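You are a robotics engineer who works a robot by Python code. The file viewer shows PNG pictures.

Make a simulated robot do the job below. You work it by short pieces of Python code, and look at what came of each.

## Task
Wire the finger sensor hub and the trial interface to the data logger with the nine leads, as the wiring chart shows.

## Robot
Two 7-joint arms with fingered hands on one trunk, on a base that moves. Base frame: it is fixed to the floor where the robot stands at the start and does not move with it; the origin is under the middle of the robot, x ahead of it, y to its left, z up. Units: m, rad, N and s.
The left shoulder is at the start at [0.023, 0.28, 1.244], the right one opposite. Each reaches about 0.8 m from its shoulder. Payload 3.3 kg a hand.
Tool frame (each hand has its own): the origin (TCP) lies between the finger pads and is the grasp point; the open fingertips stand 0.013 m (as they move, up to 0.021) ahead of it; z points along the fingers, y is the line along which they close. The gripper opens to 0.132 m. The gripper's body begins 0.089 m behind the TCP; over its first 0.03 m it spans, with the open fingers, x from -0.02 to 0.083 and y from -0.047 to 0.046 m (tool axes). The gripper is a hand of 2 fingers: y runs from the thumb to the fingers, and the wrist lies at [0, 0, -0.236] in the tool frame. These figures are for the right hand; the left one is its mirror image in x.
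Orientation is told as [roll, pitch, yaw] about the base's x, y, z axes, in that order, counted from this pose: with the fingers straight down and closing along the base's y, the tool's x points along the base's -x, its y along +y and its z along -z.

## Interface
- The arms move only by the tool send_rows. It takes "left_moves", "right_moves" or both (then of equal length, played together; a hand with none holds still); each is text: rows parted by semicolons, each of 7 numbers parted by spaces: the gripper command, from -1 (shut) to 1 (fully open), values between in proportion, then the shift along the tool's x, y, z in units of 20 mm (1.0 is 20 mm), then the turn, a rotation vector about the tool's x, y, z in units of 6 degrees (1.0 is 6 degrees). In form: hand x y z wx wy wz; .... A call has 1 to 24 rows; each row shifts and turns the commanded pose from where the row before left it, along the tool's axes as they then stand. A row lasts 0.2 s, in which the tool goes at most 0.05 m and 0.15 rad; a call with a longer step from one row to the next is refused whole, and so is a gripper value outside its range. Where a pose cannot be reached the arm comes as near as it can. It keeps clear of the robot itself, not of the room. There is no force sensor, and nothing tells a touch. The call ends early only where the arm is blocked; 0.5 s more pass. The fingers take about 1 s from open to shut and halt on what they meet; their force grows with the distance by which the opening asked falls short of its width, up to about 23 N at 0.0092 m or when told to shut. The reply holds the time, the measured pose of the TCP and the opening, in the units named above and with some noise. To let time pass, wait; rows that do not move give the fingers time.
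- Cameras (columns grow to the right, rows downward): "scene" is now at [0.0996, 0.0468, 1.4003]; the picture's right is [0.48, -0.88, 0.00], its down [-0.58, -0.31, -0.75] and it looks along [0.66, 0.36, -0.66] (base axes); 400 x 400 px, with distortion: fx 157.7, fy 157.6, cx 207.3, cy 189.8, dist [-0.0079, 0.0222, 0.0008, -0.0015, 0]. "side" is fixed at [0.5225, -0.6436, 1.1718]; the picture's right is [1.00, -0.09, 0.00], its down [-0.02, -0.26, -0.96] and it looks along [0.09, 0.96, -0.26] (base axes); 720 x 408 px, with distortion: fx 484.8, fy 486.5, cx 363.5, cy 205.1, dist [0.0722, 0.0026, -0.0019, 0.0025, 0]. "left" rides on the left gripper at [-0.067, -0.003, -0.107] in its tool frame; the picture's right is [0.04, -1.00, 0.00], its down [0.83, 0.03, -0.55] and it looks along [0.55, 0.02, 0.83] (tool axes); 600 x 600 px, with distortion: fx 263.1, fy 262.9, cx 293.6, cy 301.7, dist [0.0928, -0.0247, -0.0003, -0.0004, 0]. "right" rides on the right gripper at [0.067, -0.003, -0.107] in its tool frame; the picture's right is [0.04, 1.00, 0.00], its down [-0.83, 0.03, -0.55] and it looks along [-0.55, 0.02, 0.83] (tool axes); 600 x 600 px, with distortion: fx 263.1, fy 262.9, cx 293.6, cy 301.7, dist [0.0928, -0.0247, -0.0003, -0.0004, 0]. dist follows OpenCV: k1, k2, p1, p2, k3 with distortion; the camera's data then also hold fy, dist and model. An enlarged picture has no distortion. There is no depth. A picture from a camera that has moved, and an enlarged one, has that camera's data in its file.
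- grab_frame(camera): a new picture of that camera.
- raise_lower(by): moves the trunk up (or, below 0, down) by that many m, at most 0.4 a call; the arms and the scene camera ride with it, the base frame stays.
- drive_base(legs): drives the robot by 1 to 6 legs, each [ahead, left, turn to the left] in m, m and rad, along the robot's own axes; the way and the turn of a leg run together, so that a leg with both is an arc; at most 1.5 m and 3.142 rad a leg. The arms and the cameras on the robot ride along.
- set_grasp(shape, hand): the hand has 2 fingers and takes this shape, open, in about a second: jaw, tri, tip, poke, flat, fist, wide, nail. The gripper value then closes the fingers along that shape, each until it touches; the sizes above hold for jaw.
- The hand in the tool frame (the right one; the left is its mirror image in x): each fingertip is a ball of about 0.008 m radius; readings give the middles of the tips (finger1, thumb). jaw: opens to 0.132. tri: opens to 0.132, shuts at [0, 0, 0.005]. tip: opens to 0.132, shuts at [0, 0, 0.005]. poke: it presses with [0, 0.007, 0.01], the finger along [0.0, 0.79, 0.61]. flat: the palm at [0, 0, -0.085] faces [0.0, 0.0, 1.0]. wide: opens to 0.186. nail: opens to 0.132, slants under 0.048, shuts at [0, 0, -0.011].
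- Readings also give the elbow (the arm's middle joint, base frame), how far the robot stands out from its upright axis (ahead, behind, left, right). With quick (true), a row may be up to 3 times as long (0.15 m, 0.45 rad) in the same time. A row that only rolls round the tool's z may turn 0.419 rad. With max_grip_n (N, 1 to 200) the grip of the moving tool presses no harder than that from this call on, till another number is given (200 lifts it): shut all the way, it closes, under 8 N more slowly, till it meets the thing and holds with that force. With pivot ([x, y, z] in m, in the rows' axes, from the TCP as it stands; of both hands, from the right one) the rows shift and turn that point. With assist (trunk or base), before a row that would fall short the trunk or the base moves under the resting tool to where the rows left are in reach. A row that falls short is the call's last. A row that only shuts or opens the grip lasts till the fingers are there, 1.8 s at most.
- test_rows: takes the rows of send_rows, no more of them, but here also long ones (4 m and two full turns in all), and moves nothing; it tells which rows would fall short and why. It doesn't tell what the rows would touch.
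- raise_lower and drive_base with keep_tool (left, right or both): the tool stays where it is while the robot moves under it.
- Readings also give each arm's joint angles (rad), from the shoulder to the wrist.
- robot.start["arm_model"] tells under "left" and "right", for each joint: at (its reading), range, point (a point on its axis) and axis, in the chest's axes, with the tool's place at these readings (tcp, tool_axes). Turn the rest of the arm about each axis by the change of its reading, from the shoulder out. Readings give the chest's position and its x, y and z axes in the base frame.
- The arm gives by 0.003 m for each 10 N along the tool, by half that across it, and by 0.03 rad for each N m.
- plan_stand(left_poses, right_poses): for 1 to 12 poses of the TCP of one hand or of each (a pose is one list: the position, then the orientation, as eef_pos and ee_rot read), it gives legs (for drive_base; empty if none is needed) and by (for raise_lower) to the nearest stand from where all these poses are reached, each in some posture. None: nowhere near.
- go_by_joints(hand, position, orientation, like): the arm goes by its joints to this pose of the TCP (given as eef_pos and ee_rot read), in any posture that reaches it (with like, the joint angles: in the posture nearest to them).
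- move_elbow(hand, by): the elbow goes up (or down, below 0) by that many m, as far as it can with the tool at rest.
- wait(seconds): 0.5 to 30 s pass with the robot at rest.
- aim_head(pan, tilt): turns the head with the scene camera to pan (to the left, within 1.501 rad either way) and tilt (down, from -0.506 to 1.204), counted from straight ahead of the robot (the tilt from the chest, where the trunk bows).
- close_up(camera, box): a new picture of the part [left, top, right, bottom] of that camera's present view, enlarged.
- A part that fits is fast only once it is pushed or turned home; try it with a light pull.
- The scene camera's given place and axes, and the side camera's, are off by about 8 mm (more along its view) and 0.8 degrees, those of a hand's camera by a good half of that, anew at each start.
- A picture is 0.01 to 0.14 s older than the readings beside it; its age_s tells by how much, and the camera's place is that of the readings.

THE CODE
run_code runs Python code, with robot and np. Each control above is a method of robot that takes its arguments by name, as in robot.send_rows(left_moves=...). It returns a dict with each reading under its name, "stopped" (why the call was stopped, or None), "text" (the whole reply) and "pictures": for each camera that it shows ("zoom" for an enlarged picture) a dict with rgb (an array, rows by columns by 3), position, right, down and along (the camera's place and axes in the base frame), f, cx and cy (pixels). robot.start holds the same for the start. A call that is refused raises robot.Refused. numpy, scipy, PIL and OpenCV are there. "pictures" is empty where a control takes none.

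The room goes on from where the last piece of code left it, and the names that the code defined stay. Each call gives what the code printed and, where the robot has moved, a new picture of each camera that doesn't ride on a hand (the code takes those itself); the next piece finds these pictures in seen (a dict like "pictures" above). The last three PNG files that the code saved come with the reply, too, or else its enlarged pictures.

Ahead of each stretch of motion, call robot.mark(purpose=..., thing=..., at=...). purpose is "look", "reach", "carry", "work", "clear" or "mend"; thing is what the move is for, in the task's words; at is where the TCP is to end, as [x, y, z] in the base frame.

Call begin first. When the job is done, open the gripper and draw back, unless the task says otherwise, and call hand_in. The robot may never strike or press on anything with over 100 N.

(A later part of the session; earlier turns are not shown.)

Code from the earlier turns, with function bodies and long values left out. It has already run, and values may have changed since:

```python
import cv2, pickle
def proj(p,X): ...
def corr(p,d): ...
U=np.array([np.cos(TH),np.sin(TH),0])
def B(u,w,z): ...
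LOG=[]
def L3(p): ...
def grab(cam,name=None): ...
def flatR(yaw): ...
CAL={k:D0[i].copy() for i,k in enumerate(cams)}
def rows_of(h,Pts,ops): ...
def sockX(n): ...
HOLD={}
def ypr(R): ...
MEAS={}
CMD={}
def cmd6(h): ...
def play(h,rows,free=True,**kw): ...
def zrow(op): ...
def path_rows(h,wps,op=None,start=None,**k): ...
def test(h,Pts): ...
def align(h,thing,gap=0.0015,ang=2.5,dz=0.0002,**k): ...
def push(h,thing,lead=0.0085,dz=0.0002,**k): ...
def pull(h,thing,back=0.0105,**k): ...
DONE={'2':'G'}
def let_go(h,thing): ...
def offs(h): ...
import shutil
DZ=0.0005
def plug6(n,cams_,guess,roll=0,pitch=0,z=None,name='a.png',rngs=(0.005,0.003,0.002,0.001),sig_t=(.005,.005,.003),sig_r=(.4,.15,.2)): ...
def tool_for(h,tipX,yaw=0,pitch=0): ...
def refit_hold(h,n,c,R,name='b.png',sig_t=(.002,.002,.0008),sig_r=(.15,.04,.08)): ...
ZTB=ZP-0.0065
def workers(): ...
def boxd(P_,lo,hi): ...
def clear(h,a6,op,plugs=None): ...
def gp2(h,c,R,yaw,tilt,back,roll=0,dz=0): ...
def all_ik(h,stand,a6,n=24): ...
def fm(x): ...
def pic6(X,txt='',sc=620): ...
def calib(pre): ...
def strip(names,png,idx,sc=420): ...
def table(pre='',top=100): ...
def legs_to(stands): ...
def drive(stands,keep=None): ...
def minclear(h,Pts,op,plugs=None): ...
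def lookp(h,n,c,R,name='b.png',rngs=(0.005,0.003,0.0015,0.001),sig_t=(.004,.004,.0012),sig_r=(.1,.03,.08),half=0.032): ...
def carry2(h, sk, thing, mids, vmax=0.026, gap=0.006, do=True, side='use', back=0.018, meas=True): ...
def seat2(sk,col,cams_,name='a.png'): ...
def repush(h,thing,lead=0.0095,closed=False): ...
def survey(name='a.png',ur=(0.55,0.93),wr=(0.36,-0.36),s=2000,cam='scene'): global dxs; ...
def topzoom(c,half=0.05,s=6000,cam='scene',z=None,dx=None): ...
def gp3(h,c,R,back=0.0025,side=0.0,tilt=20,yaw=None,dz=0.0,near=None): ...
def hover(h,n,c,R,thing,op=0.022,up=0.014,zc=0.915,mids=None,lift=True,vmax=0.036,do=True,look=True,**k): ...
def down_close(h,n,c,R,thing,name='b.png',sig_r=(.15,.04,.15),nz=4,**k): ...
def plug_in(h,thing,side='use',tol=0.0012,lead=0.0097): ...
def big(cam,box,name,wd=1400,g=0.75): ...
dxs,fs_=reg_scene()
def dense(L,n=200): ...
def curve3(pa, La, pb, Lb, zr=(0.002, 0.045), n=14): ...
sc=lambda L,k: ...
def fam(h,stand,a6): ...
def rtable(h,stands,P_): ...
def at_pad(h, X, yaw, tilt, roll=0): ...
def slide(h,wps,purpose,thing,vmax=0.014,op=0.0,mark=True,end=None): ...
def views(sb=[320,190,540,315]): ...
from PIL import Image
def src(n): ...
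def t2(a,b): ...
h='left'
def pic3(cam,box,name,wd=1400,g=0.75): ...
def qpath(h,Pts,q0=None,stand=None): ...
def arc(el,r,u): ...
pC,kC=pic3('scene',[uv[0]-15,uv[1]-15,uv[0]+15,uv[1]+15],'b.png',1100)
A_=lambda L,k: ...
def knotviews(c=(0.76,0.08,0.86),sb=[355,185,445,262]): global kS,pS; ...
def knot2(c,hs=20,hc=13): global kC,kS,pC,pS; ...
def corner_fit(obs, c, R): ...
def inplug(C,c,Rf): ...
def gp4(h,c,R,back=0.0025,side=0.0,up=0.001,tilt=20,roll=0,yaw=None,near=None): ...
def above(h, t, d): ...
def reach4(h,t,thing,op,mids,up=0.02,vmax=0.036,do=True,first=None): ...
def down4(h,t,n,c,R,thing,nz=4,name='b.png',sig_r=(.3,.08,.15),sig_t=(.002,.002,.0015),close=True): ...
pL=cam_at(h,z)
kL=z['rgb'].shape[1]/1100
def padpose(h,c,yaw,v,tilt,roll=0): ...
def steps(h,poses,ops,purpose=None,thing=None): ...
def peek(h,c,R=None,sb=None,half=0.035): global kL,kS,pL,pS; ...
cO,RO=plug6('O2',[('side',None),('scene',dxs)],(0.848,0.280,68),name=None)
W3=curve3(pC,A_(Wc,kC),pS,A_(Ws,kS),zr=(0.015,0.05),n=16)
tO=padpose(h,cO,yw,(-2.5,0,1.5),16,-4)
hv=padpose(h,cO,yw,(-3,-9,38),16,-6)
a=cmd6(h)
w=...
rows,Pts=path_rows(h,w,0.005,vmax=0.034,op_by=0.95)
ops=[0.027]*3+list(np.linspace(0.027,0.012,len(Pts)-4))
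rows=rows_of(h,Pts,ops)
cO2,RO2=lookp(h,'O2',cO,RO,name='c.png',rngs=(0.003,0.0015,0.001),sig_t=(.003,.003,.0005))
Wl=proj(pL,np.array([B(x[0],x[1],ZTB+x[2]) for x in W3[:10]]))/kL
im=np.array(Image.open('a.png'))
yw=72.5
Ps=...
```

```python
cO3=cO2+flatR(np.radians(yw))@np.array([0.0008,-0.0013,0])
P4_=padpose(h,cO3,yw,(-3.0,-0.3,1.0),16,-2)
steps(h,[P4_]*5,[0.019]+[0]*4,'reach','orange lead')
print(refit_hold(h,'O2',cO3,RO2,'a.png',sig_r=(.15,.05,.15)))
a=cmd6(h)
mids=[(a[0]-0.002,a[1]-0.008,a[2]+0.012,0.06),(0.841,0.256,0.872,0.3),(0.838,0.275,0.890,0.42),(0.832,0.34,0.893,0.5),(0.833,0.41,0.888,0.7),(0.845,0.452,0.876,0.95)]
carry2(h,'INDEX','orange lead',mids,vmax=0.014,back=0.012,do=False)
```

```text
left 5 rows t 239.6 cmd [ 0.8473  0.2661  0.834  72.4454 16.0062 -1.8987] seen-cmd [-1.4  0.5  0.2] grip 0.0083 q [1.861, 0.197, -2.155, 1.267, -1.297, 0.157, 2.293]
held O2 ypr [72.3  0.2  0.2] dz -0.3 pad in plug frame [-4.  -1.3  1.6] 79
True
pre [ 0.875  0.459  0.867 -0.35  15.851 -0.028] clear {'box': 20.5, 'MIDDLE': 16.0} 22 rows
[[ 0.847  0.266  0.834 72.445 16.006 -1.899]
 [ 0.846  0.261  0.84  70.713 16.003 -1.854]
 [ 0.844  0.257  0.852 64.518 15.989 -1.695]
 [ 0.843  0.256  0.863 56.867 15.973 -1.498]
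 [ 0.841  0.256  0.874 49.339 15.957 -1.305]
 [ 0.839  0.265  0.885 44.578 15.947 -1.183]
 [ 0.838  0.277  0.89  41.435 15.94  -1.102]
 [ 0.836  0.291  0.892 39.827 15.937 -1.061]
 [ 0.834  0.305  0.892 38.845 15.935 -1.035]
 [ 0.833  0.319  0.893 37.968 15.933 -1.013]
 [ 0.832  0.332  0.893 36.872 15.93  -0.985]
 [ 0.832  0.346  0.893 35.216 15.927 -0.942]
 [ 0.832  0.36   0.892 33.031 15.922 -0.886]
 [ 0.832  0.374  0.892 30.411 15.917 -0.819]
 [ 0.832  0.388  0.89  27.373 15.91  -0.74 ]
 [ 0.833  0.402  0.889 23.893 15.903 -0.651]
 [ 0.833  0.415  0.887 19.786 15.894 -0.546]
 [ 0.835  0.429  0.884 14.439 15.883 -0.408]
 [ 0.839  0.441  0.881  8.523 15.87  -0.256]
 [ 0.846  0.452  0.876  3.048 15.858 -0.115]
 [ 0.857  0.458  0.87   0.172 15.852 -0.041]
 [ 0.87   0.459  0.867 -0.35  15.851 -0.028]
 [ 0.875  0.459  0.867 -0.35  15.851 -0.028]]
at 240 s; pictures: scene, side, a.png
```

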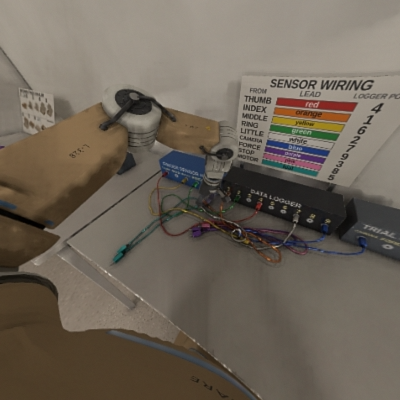

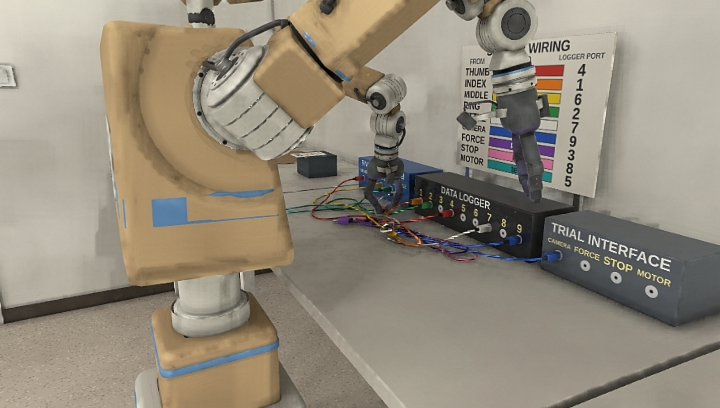

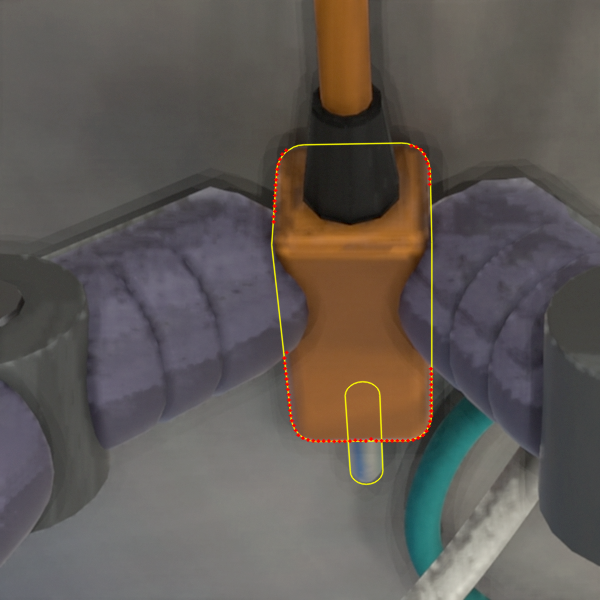

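```python
pre=tool_for(h,sockX('INDEX')-0.006*U)
wp=[np.r_[m[:3],a[3:]+(pre[3:]-a[3:])*m[3]] for m in mids[:3]+[(0.832,0.365,0.892,0.52)]]
print(clear(h,tool_for(h,sockX('INDEX')+0.0135*U),0.011))
slide(h,wp,'carry','orange lead',vmax=0.014,end=pre[:3])
pS,kS=pic3('side',[335,175,475,265],'a.png',1400); survey('b.png',wr=(0.56,-0.16))
```

```text
{'box': 10.2, 'MIDDLE': 12.3}
left 13 rows t 243.2 cmd [ 0.8321  0.3649  0.8913 34.6604 15.945  -0.94  ] seen-cmd [ 0.5 -0.3 -2.2] grip 0.007 q [2.089, 0.658, -2.194, 1.663, -1.196, 0.059, 1.553]
scene reg 5 [ 0.1  0.4  0.7 -0.6 -0.5  1. ]
at 243 s; pictures: scene, side, a.png, b.png
```

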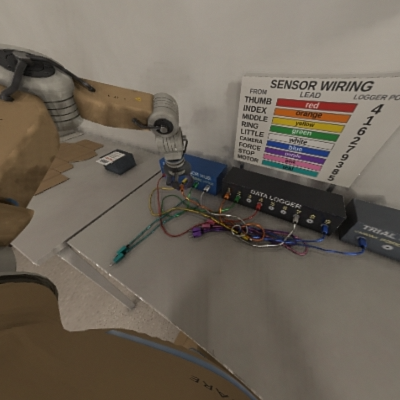

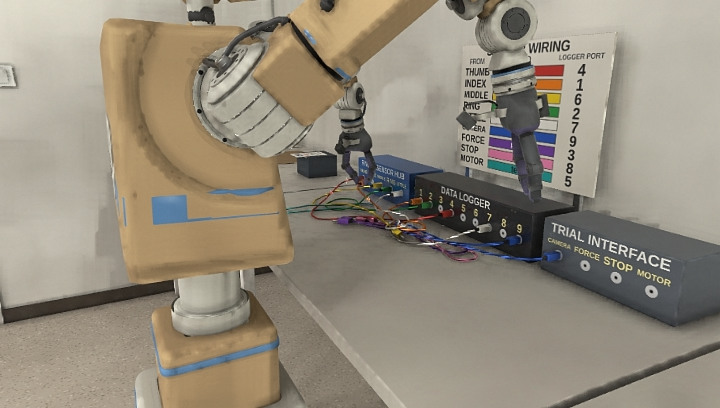

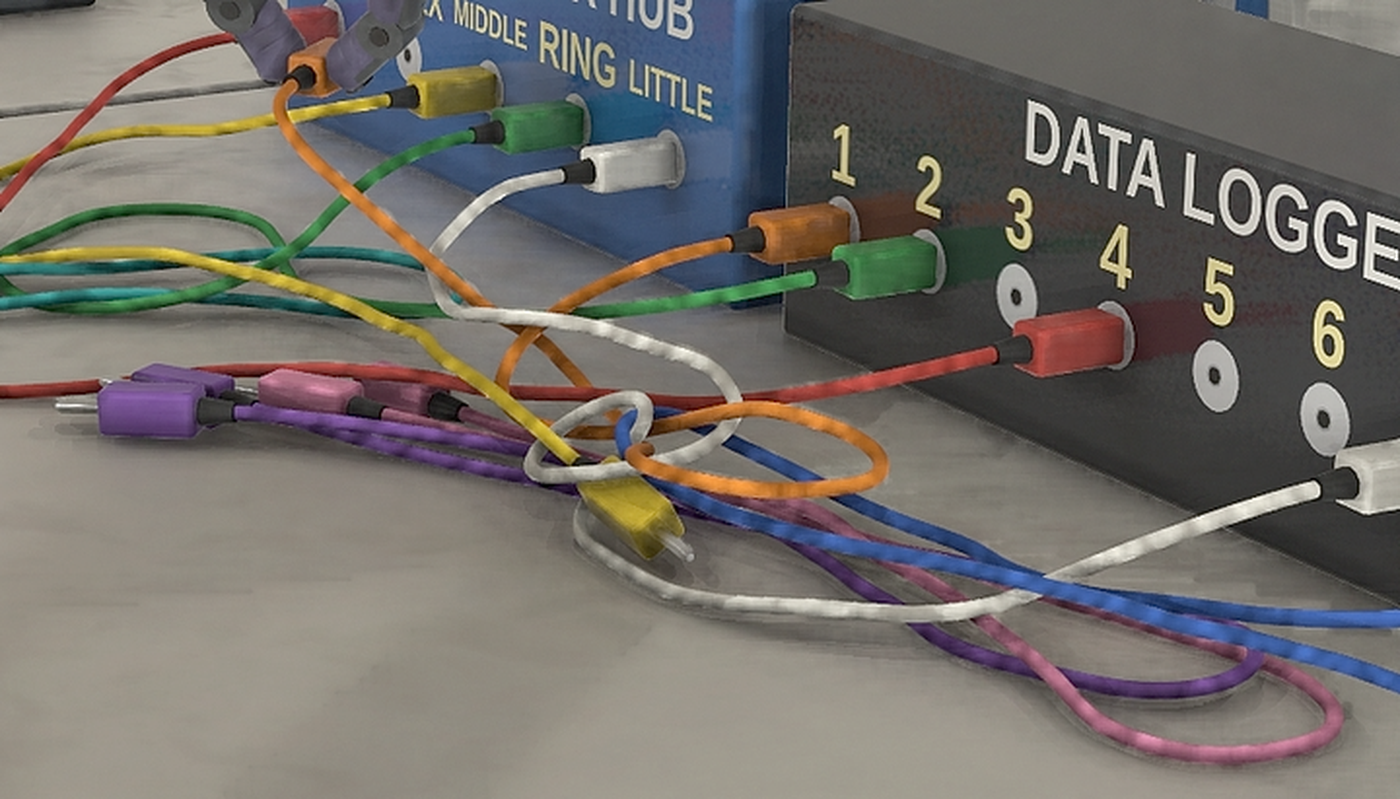

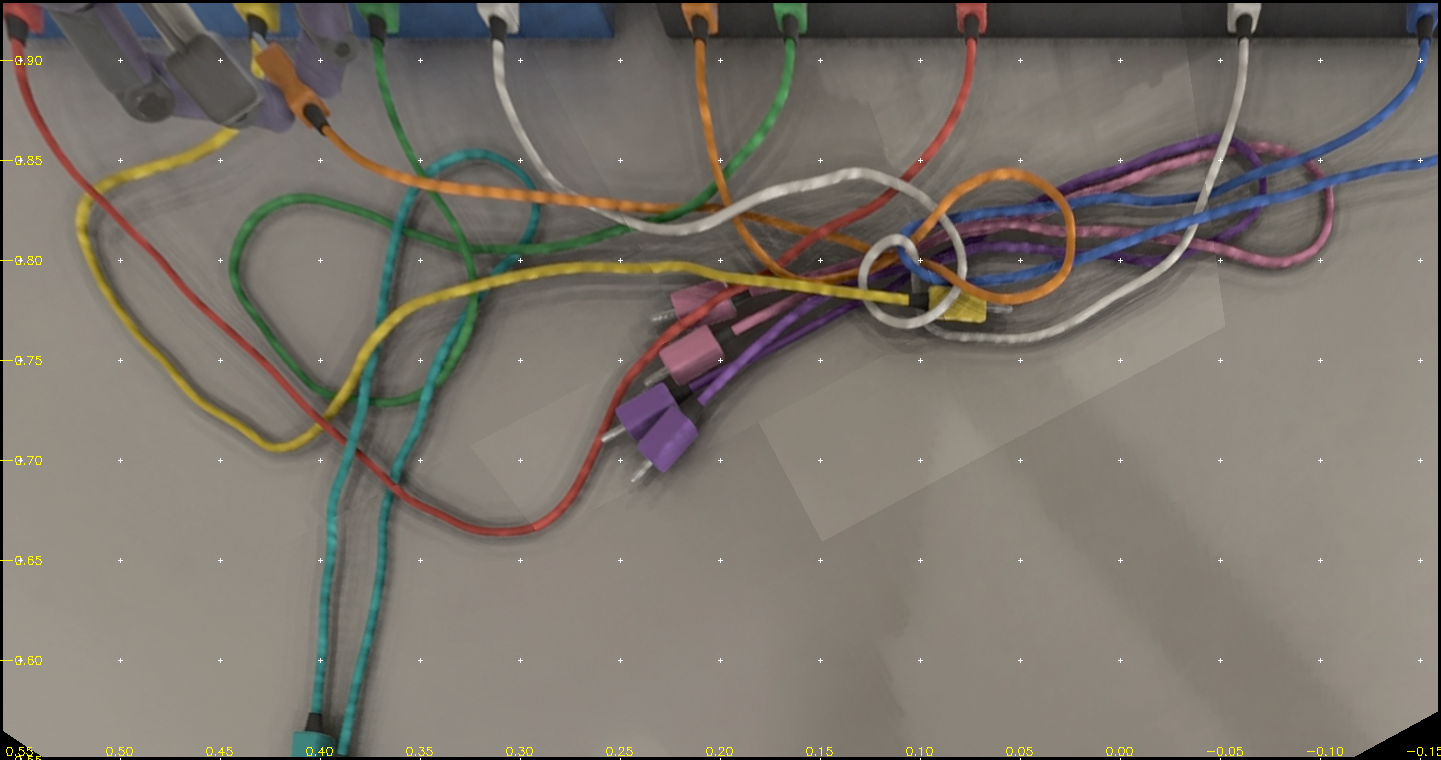

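```python
tp,tR=CMD[h]; Hh=HOLD[h]; print(refit_hold(h,'O2',tp+tR@Hh['c'],tR@Hh['R'],'a.png',sig_t=(.002,.001,.002),sig_r=(.1,.1,.1)))
c=tp+tR@HOLD[h]['c']; p_=corr(grab('side'),CAL['s']); uv=proj(p_,c)[0]; pS,kS=pic3('side',[uv[0]-14,uv[1]-12,uv[0]+14,uv[1]+8],'b.png',1000)
print([ (l.get('clock'),l.get('left_grip_width'),l.get('right_grip_width')) for l in LOG if isinstance(l,dict)][::3][-80:] if len(LOG) and isinstance(LOG[0],dict) else LOG[-3:])
```

```text
held O2 ypr [36.   2.4  0.3] dz 55.7 pad in plug frame [-5.  -1.3  3.1] 63
False
[(1.8, 0.132, 0.1319), (12.3, 0.132, 0.0297), (15.4, 0.0287, 0.0297), (21.1, 0.009, 0.0297), (23.7, 0.01, 0.0297), (25.6, 0.0099, 0.0297), (32.7, 0.0104, 0.0297), (39.2, 0.0109, 0.0297), (45.8, 0.0284, 0.0297), (53.1, 0.0113, 0.0297), (56.9, 0.0283, 0.0297), (69.4, 0.011, 0.0297), (73.4, 0.0108, 0.0297), (79.6, 0.0263, 0.0091), (85.4, 0.0263, 0.0097), (89.8, 0.0263, 0.0107), (95.8, 0.0263, 0.0272), (102.9, 0.0085, 0.0272), (106.0, 0.0096, 0.0272), (109.9, 0.0088, 0.0272), (116.6, 0.0184, 0.0272), (123.3, 0.0098, 0.0272), (126.8, 0.0289, 0.0272), (135.8, 0.0074, 0.0272), (139.2, 0.0074, 0.0272), (145.4, 0.0111, 0.0272), (151.8, 0.0111, 0.0272), (155.9, 0.0275, 0.0272), (163.9, 0.0, 0.0272), (170.9, 0.0, 0.0272), (178.4, 0.0, 0.0272), (188.0, 0.0, 0.0272), (209.5, 0.0, 0.0272), (217.0, 0.0053, 0.0272), (222.0, 0.0086, 0.0272), (231.1, 0.0087, 0.0272), (236.3, 0.0115, 0.0272), (243.2, 0.007, 0.0272)]
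at 243 s; pictures: a.png, b.png
```

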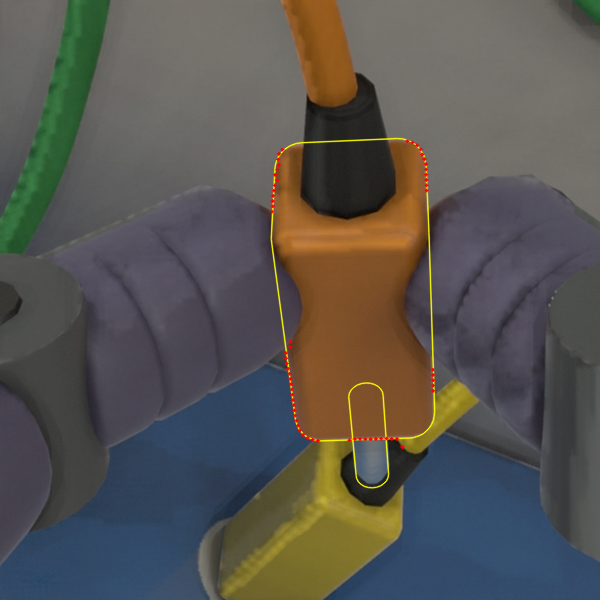

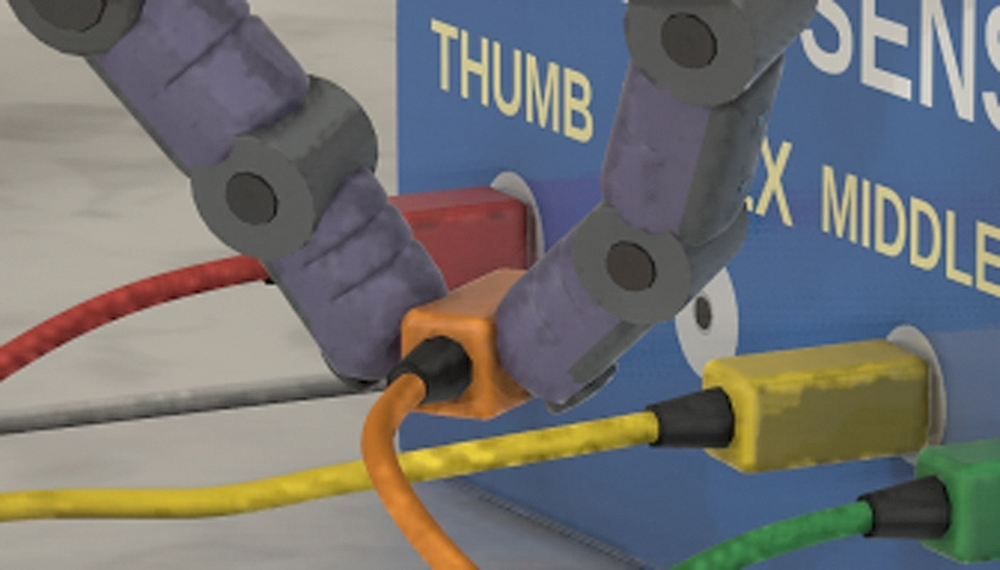

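```python
carry2(h,'INDEX','orange lead',[(0.832,0.412,0.887,0.35),(0.845,0.451,0.877,0.9)],vmax=0.012,back=0.012)
pS,kS=pic3('side',[335,175,475,265],'c.png',1400)
```

```text
pre [ 0.874  0.459  0.869 -1.512 13.535  0.006] clear {'box': 30.4, 'MIDDLE': 17.2} 12 rows
left 13 rows t 246.1 cmd [ 0.8741  0.4594  0.8685 -1.5051 13.6075  0.005 ] seen-cmd [ 0.   0.7 -0.4] grip 0.007 q [1.936, 0.782, -2.169, 1.155, -1.084, 0.267, 0.393]
rings [('INDEX', 67), ('RING', 45), ('LITTLE', 47)] corr [-1.13 -1.39 -0.76  0.4   2.03 -2.36  0.05] rms 0.066
hand: change [ 0.08 -0.06 -0.17] [-0.1  0.7  1. ] tip-socket [-7.12  1.42 -1.4 ] yaw,pitch,roll [ 1.2 -0.5  1.1] 81
both: tip-socket [-7.47  1.38 -1.58] yaw,pitch,roll [ 1.1 -1.8  0.7] [80, 59]
at 246 s; pictures: scene, side, a.png, b.png, c.png
```

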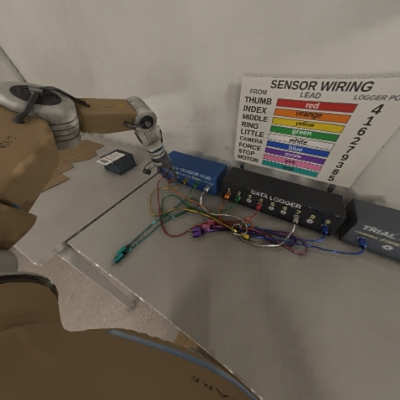

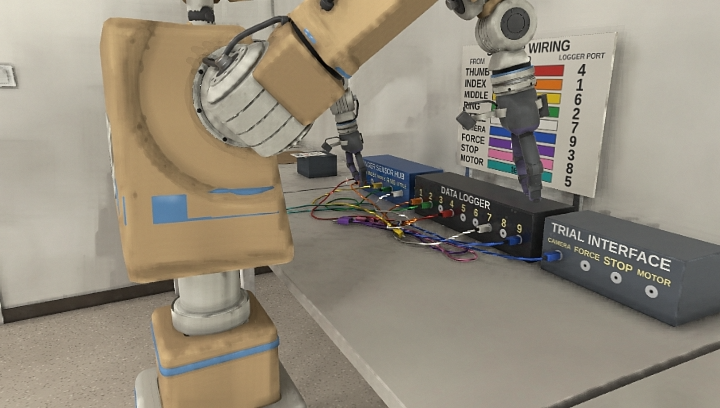

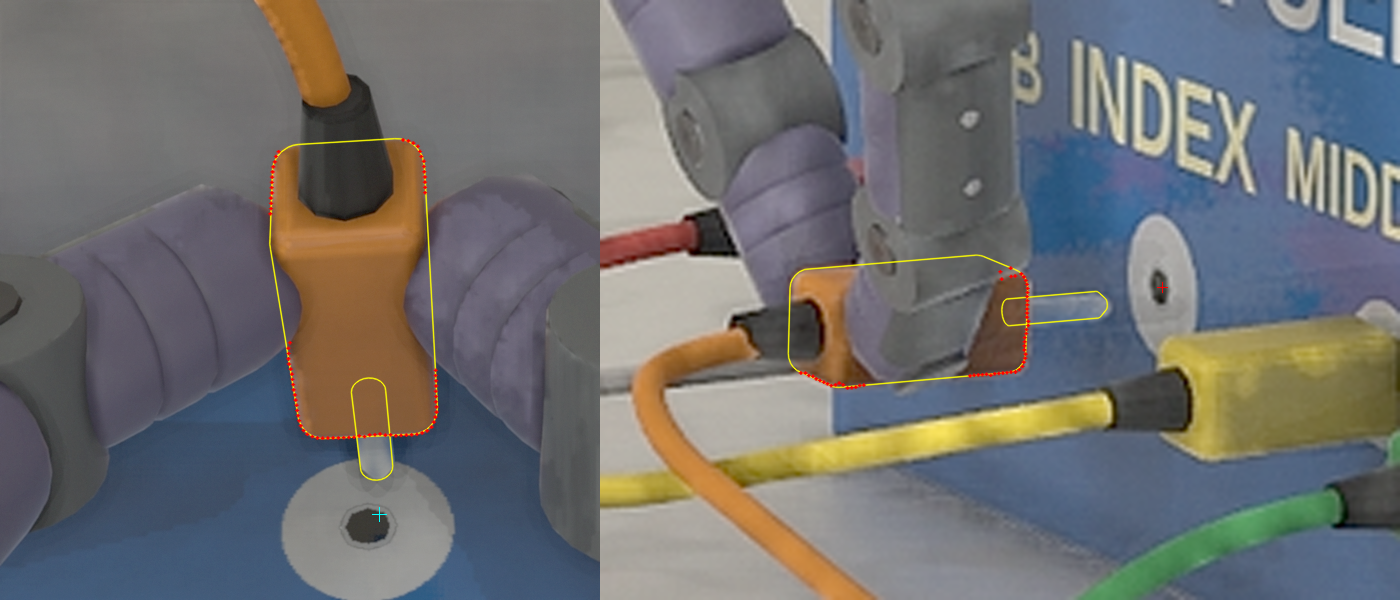

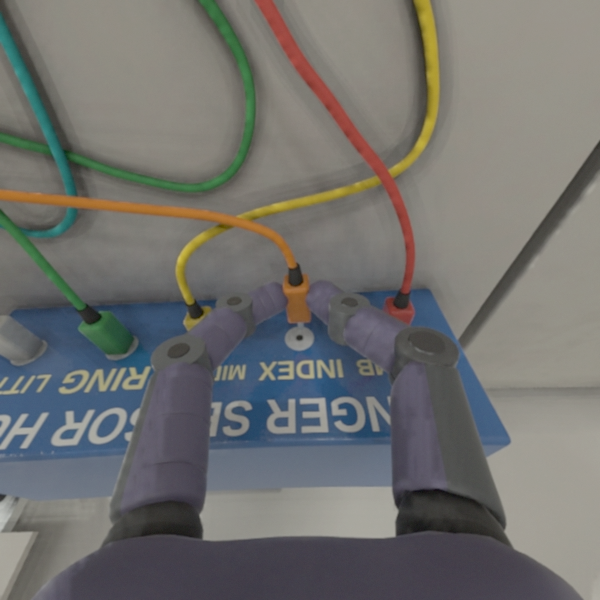

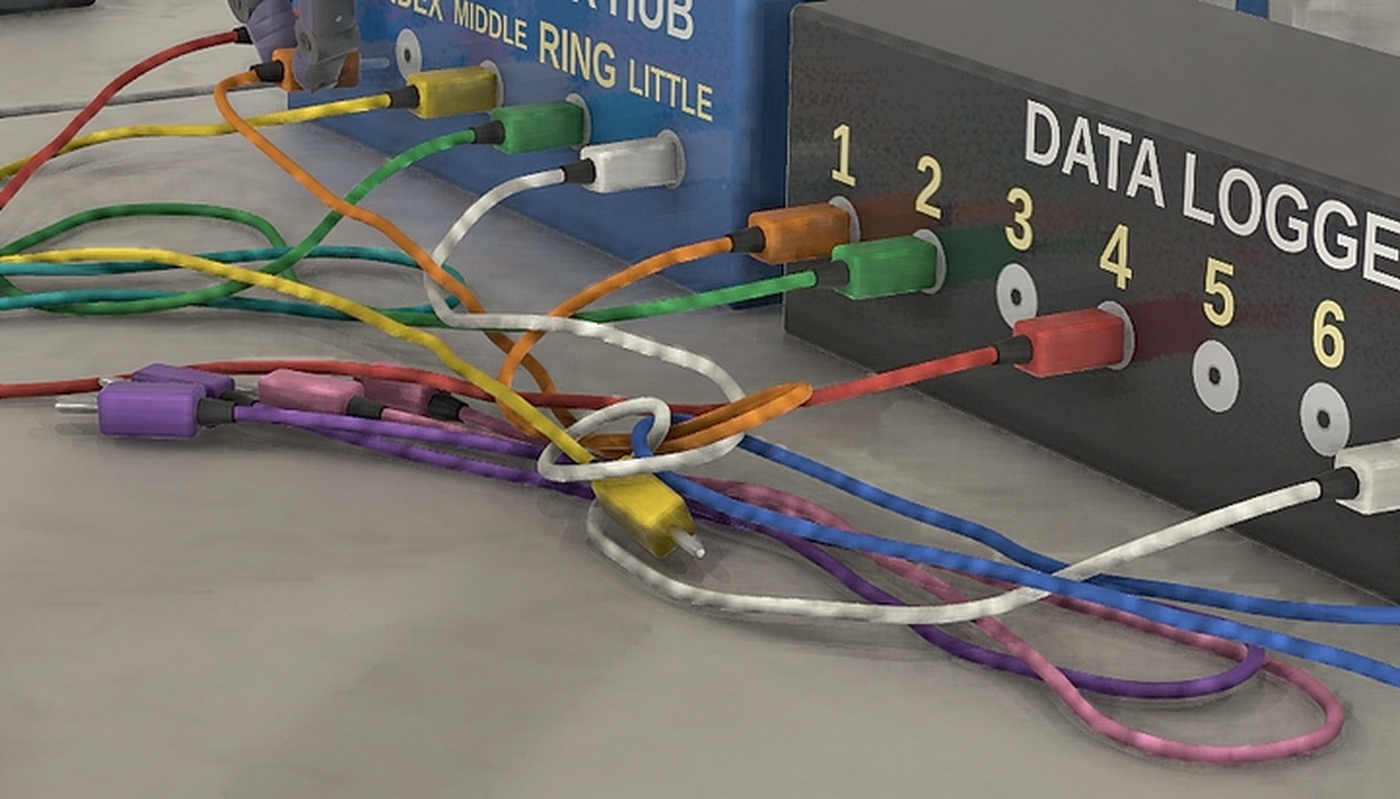

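```python
def plug_in(h,thing,side='use',tol=0.0012,lead=0.0097,extra=0.0028):
    o=offs(h)
    if np.hypot(o[1],o[2]-DZ)>0.0008 or o[0]<-0.008 or np.abs(ypr(MEAS[h]['R'])[:2]).max()>3.5:
        align(h,thing,side=side,gap=0.002,dz=DZ,ang=3.0); shutil.copy('a.png','c.png'); o=offs(h)
    if np.hypot(o[1],o[2]-DZ)>tol: print('not centred',o*1000); return False
    push(h,thing,side=side,dz=DZ,lead=lead); o=offs(h)
    if o[0]<0.0124: print('not home',o*1000); return False
    dep=pull(h,thing,back=lead+extra,pics=False,side=side)
    if dep<0.0122: print('came loose',dep); return False
    let_go(h,thing); seat2(MEAS[h]['sk'],HOLD[h]['n'][0],[('side',None)],None); return True
print(plug_in(h,'orange lead'), DONE)
```

```text
align [ 5.47 -1.38  2.08] [ 0.  0. -0.]
left 2 rows t 246.9 cmd [ 0.8795  0.458   0.8704 -1.4842 13.6798  0.0182] seen-cmd [-0.1 -0.1 -0.8] grip 0.007 q [1.932, 0.759, -2.169, 1.124, -1.086, 0.281, 0.387]
rings [('INDEX', 55), ('RING', 45), ('LITTLE', 47)] corr [ 0.6  -0.82 -0.22  0.38  2.45 -0.67  0.05] rms 0.066
hand: change [ 0.03 -0.   -0.17] [-0.1 -0.5 -0.2] tip-socket [-2.18 -0.27  0.52] yaw,pitch,roll [ 0.9 -1.1  0.8] 81
both: tip-socket [-1.95 -0.29  0.09] yaw,pitch,roll [ 0.9 -1.9  0.7] [81, 58]
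left 7 rows t 248.4 cmd [ 0.9045  0.4586  0.8698 -1.4842 13.6798  0.0182] seen-cmd [-7.5  1.8 -1.1] grip 0.008 q [1.876, 0.637, -2.211, 0.894, -1.079, 0.401, 0.321]
rings [('INDEX', 36), ('RING', 43)] corr [-0.39 -0.56 -0.65  0.52 -0.57 -2.06  0.03] rms 0.075
hand: change [-1.79 -0.45 -0.03] [ 0.7 -3.8 -0.8] tip-socket [13.72 -0.05  0.62] yaw,pitch,roll [0.1 1.  1.2] 80
both: tip-socket [13.18 -0.12  0.53] yaw,pitch,roll [-0.1 -0.5  0.6] [80, 36]
left 3 rows t 249.4 cmd [ 0.892   0.4586  0.8698 -1.4842 13.6798  0.0182] seen-cmd [ 2.5  0.5 -0.6] grip 0.008 q [1.868, 0.71, -2.1, 0.988, -1.119, 0.286, 0.312]
rings [('INDEX', 40), ('RING', 45)] corr [-0.3  -1.08 -1.04  0.69 -0.67 -2.31  0.03] rms 0.081
hand: change [ 1.72  0.37 -0.54] [0.5 0.  0.9] tip-socket [13.22 -0.12  0.67] yaw,pitch,roll [0.5 0.5 1.3] 80
both: tip-socket [13.09 -0.11  0.61] yaw,pitch,roll [0.5 0.  1.3] [80, 40]
left 2 rows t 250.5 cmd [ 0.892   0.4588  0.8698 -1.4866 13.7502  0.0343] seen-cmd [0.2 0.5 0.1] grip 0.0283 q [1.868, 0.712, -2.1, 0.99, -1.124, 0.29, 0.312]
seated INDEX centre-socket [-14.16  -0.56  -0.04] ypr [1.  1.5 1.1] 137
seated INDEX ['side'] [-14.05  -0.01  -0.12] ypr [ 0.4 -0.5  0.7] [61]
True {'2': 'G', 'RING': 'G', 'THUMB': 'R', '4': 'R', 'LITTLE': 'W', '1': 'O', '9': 'B', '7': 'W', 'CAMERA': 'B', 'MIDDLE': 'Y', 'INDEX': 'O'}
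at 251 s; pictures: scene, side, c.png, a.png, b.png
```

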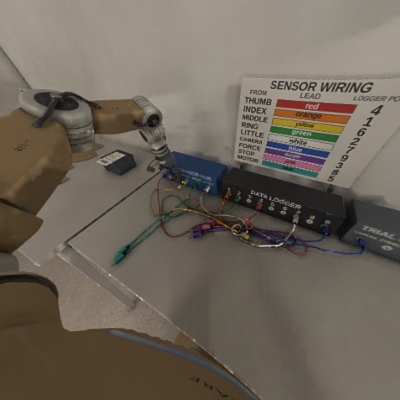

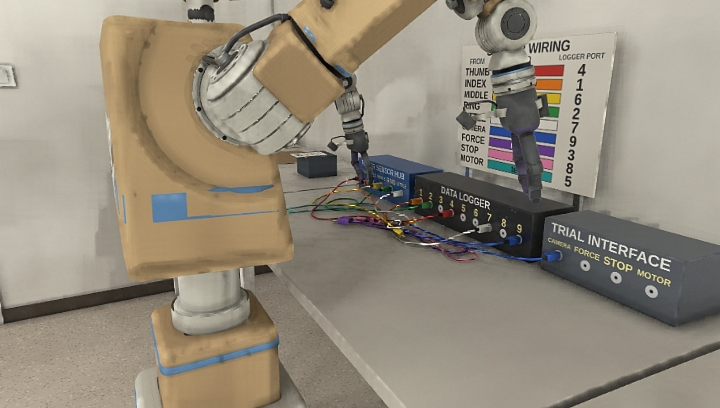

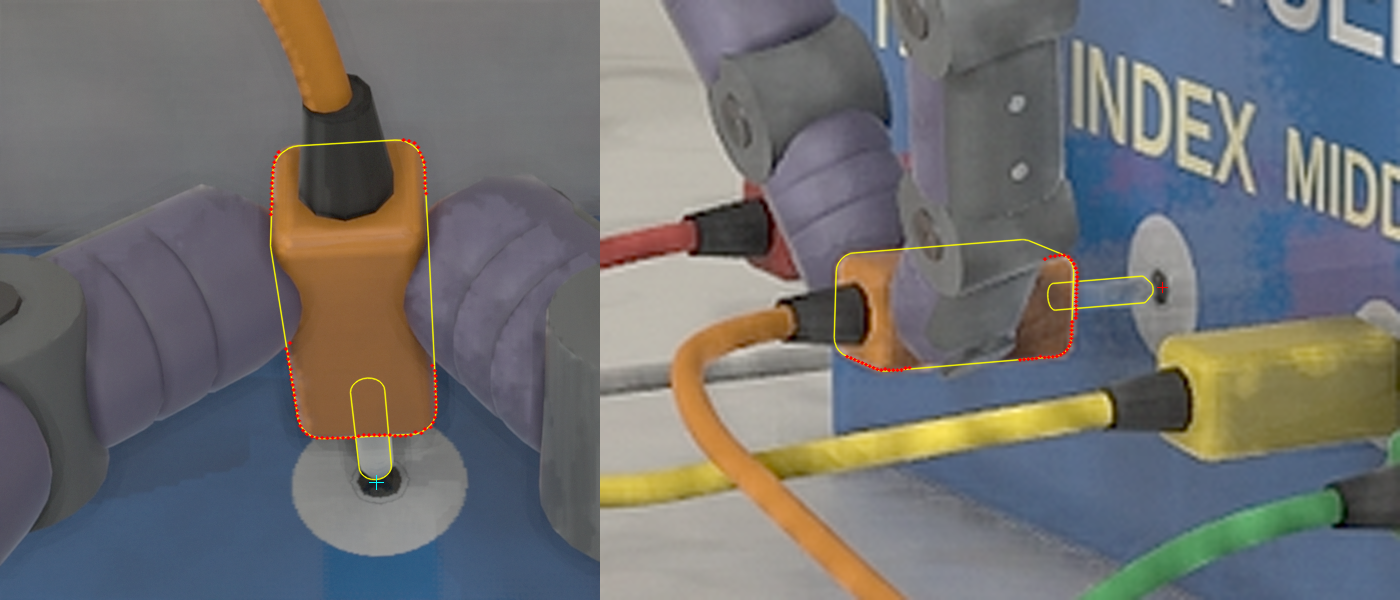

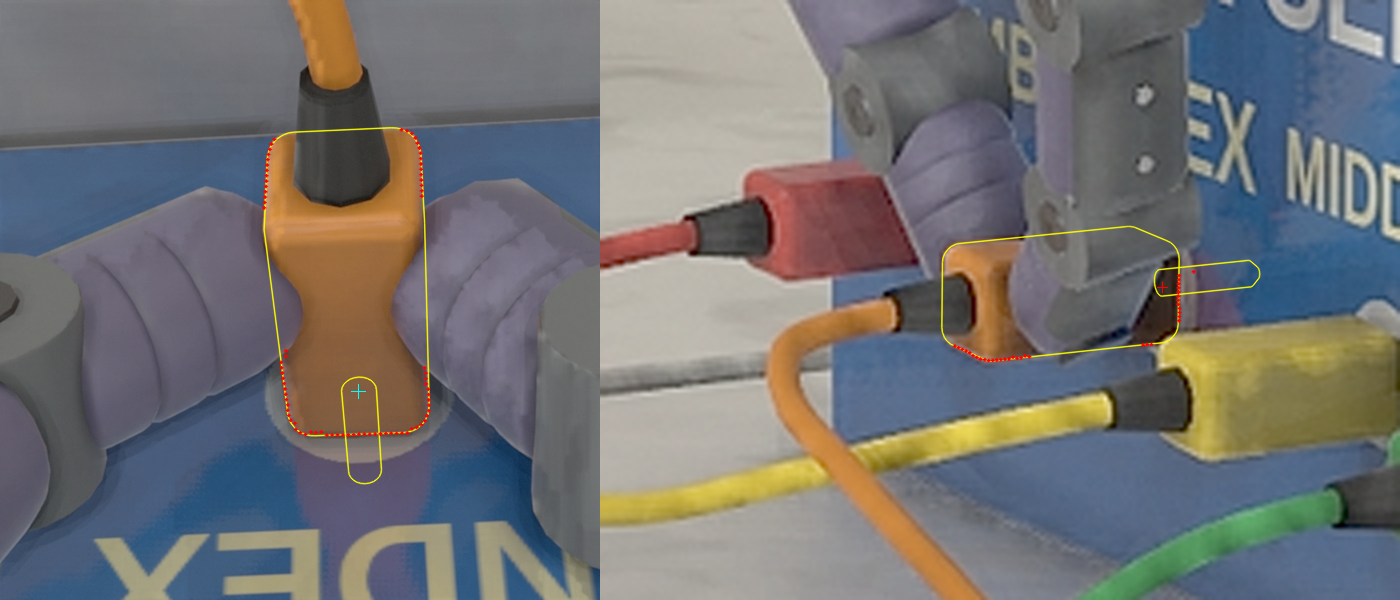

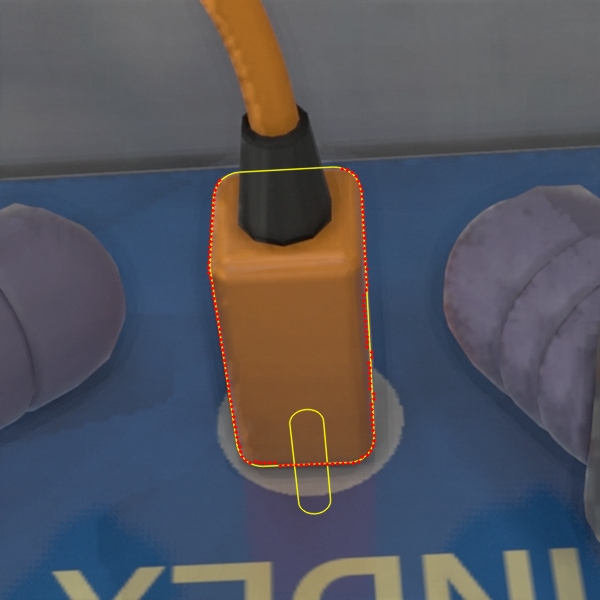

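```python
survey('c.png',wr=(0.50,-0.22))
knot2((0.775,0.075,0.842),24,17)
cY2,RY2=plug6('Y2',[('side',None),('scene',dxs)],(0.772,0.078,-92),pitch=-10,roll=42,z=ZTB+0.014,name=None,sig_r=(.6,.2,.2))
```

```text
scene reg 5 [ 0.   0.4  0.6 -0.6 -0.5  0.8]
Y2 [0.7779 0.0818 0.836 ] dz 4.5 ypr [-89.3 -11.7  35.3] [122, 121]
at 251 s; pictures: c.png, a.png, b.png
```

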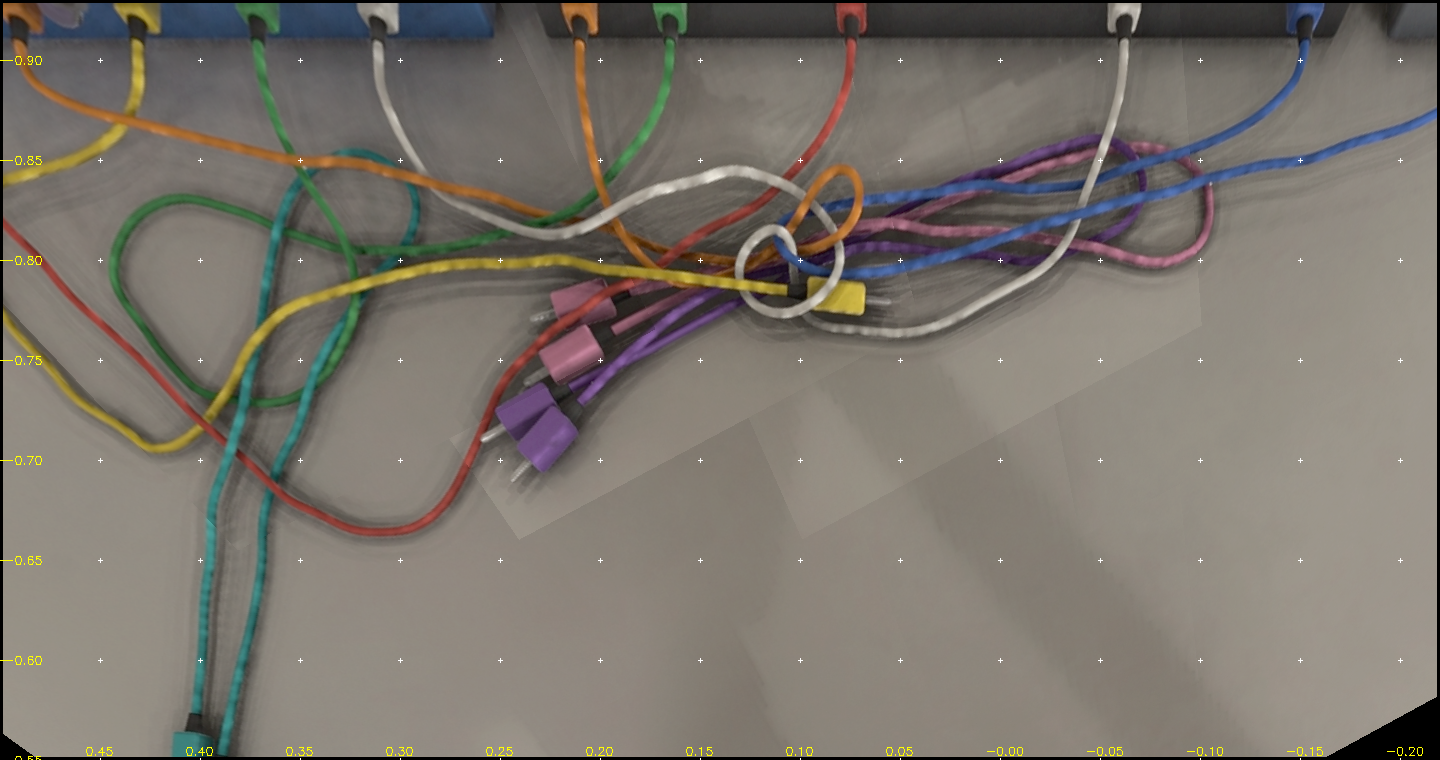

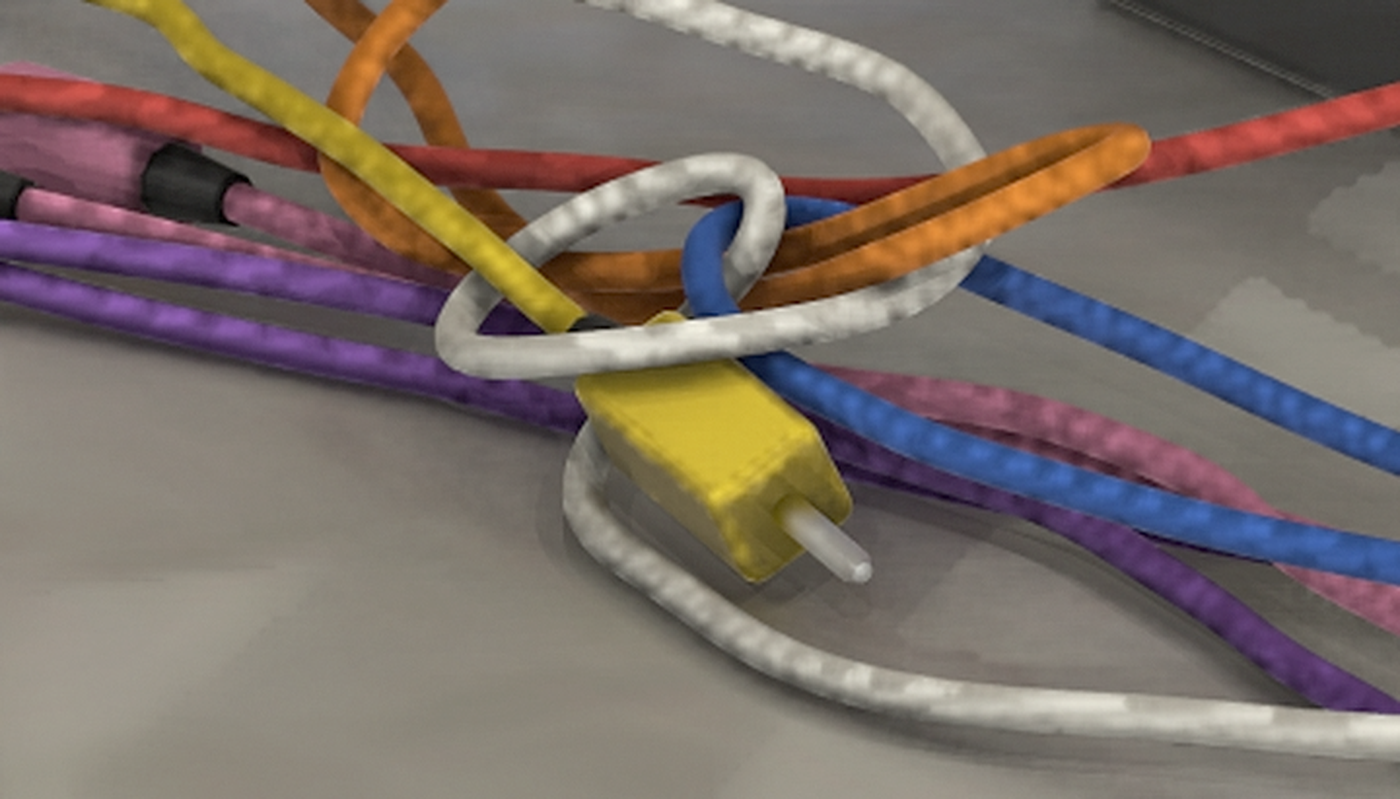

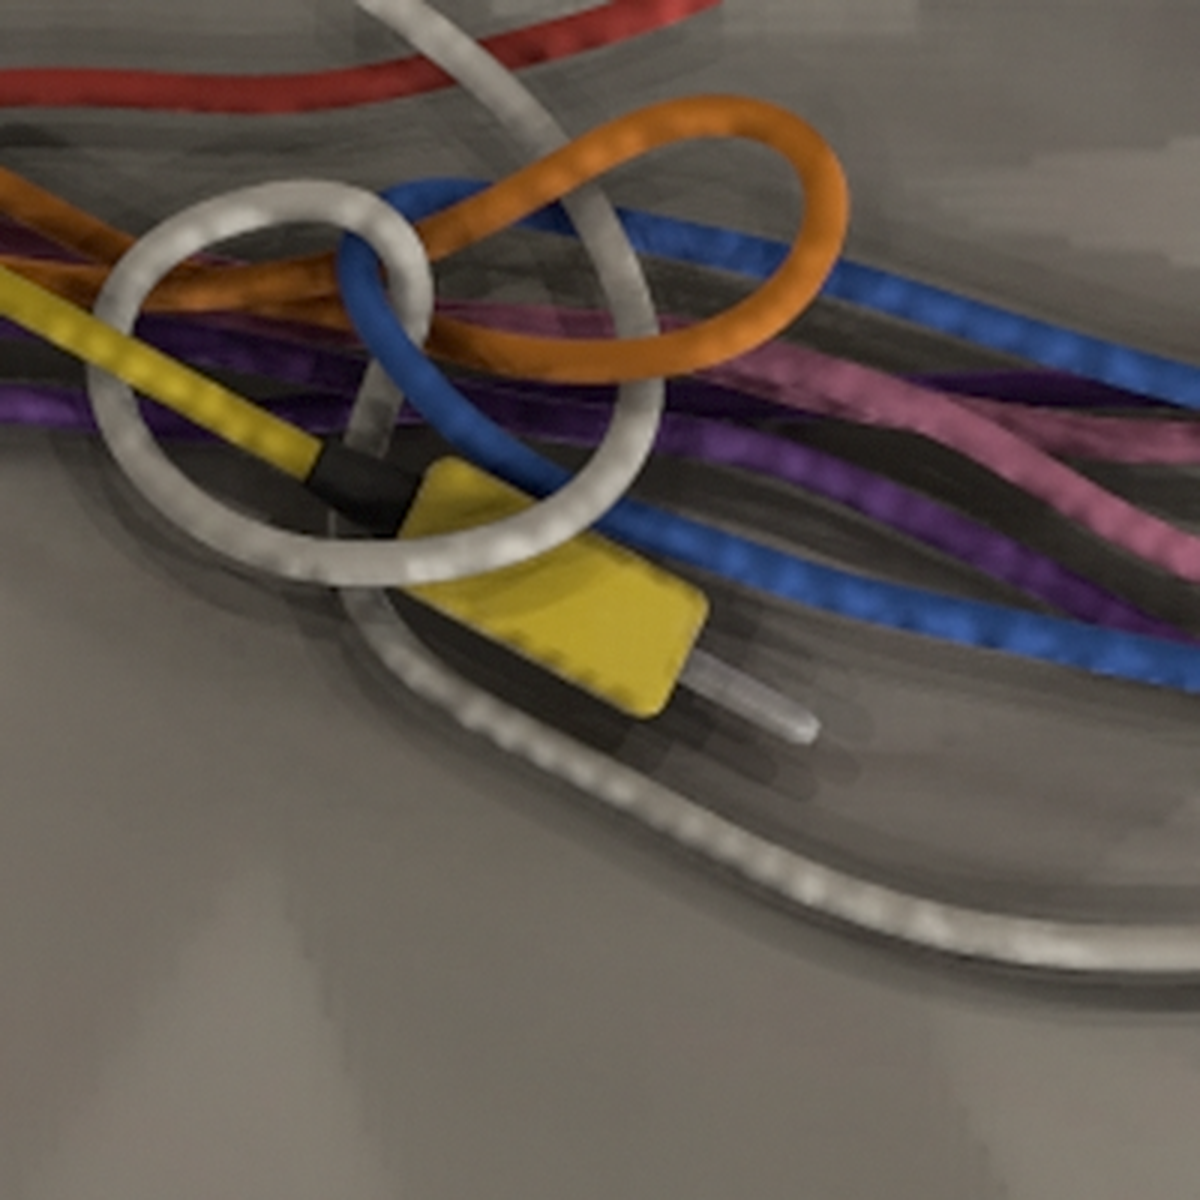

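```python
Rf=flatR(np.radians(-89.3)); CS={}
for nm,Ls,Lc,zr in [('front arc',[(455,330),(480,360),(600,352),(720,338),(850,315),(940,285),(975,240),(960,170),(920,100)],[(115,420),(200,520),(350,565),(480,550),(580,500),(640,410),(630,300),(570,170),(480,80)],(0.015,0.04)),
 ('ring',[(455,320),(520,250),(620,195),(720,168),(765,200),(750,260)],[(110,330),(160,240),(280,200),(370,215),(410,280),(390,370)],(0.012,0.05)),
 ('blue',[(705,250),(715,310),(780,370),(870,420),(980,465),(1100,495),(1250,530),(1390,565)],[(360,280),(420,390),(520,470),(640,530),(800,585),(1000,630),(1190,668)],(0.002,0.035)),
 ('white low',[(590,440),(580,490),(620,555),(700,615),(800,670),(920,700),(1100,715),(1390,735)],[(365,610),(440,690),(600,780),(800,885),(1000,940),(1190,945)],(0.001,0.02)),
 ('orange',[(760,290),(880,262),(1000,215),(1100,175),(1135,145)],[(440,335),(560,360),(700,350),(800,280),(830,200)],(0.015,0.06))]:
    C=curve3(pC,A_(Lc,kC),pS,A_(Ls,kS),zr=zr,n=10); CS[nm]=C; print(nm); print(inplug(C,cY2,Rf))
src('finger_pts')
```

```text
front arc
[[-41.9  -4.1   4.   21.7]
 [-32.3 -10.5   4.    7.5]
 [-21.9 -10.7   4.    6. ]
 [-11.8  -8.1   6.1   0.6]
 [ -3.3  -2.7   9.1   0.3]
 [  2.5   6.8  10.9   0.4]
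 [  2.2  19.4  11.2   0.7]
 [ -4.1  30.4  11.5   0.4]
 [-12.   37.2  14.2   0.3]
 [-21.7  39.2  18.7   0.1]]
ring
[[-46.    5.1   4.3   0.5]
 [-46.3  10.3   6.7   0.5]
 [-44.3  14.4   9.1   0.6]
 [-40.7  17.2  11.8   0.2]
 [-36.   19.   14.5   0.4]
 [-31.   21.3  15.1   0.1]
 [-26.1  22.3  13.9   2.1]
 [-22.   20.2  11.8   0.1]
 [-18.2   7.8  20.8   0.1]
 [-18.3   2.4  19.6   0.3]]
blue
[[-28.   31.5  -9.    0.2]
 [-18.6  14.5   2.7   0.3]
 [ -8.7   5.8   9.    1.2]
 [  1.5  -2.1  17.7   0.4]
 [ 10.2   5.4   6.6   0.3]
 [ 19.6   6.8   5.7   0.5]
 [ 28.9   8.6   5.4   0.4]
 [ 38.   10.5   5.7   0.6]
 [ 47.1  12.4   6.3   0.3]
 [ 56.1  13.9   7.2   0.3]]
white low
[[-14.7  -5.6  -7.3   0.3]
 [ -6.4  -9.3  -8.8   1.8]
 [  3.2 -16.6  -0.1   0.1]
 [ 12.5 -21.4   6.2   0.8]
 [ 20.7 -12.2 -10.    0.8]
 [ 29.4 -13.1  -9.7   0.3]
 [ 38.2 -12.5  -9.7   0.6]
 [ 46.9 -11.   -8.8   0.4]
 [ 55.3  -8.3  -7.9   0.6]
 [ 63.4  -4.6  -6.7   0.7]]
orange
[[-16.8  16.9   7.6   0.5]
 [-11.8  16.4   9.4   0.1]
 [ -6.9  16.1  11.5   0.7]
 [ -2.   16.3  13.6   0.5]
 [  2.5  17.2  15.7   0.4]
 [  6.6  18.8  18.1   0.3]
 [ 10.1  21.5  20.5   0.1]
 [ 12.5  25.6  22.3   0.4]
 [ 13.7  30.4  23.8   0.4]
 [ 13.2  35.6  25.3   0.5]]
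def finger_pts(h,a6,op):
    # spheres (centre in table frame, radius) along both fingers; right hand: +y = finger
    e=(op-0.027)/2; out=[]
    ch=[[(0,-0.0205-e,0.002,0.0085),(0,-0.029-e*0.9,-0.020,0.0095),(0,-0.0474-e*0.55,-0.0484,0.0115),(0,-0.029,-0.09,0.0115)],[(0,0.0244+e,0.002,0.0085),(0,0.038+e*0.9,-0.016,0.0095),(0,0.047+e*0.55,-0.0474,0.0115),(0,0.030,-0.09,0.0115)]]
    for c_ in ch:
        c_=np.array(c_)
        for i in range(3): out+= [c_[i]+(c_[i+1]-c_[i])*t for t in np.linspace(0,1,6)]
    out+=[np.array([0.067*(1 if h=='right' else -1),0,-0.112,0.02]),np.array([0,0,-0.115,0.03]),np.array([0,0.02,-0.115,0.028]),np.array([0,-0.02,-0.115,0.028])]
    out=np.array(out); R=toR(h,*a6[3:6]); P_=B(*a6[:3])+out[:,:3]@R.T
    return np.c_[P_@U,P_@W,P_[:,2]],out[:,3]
at 251 s; pictures: none, as the robot has not moved
```

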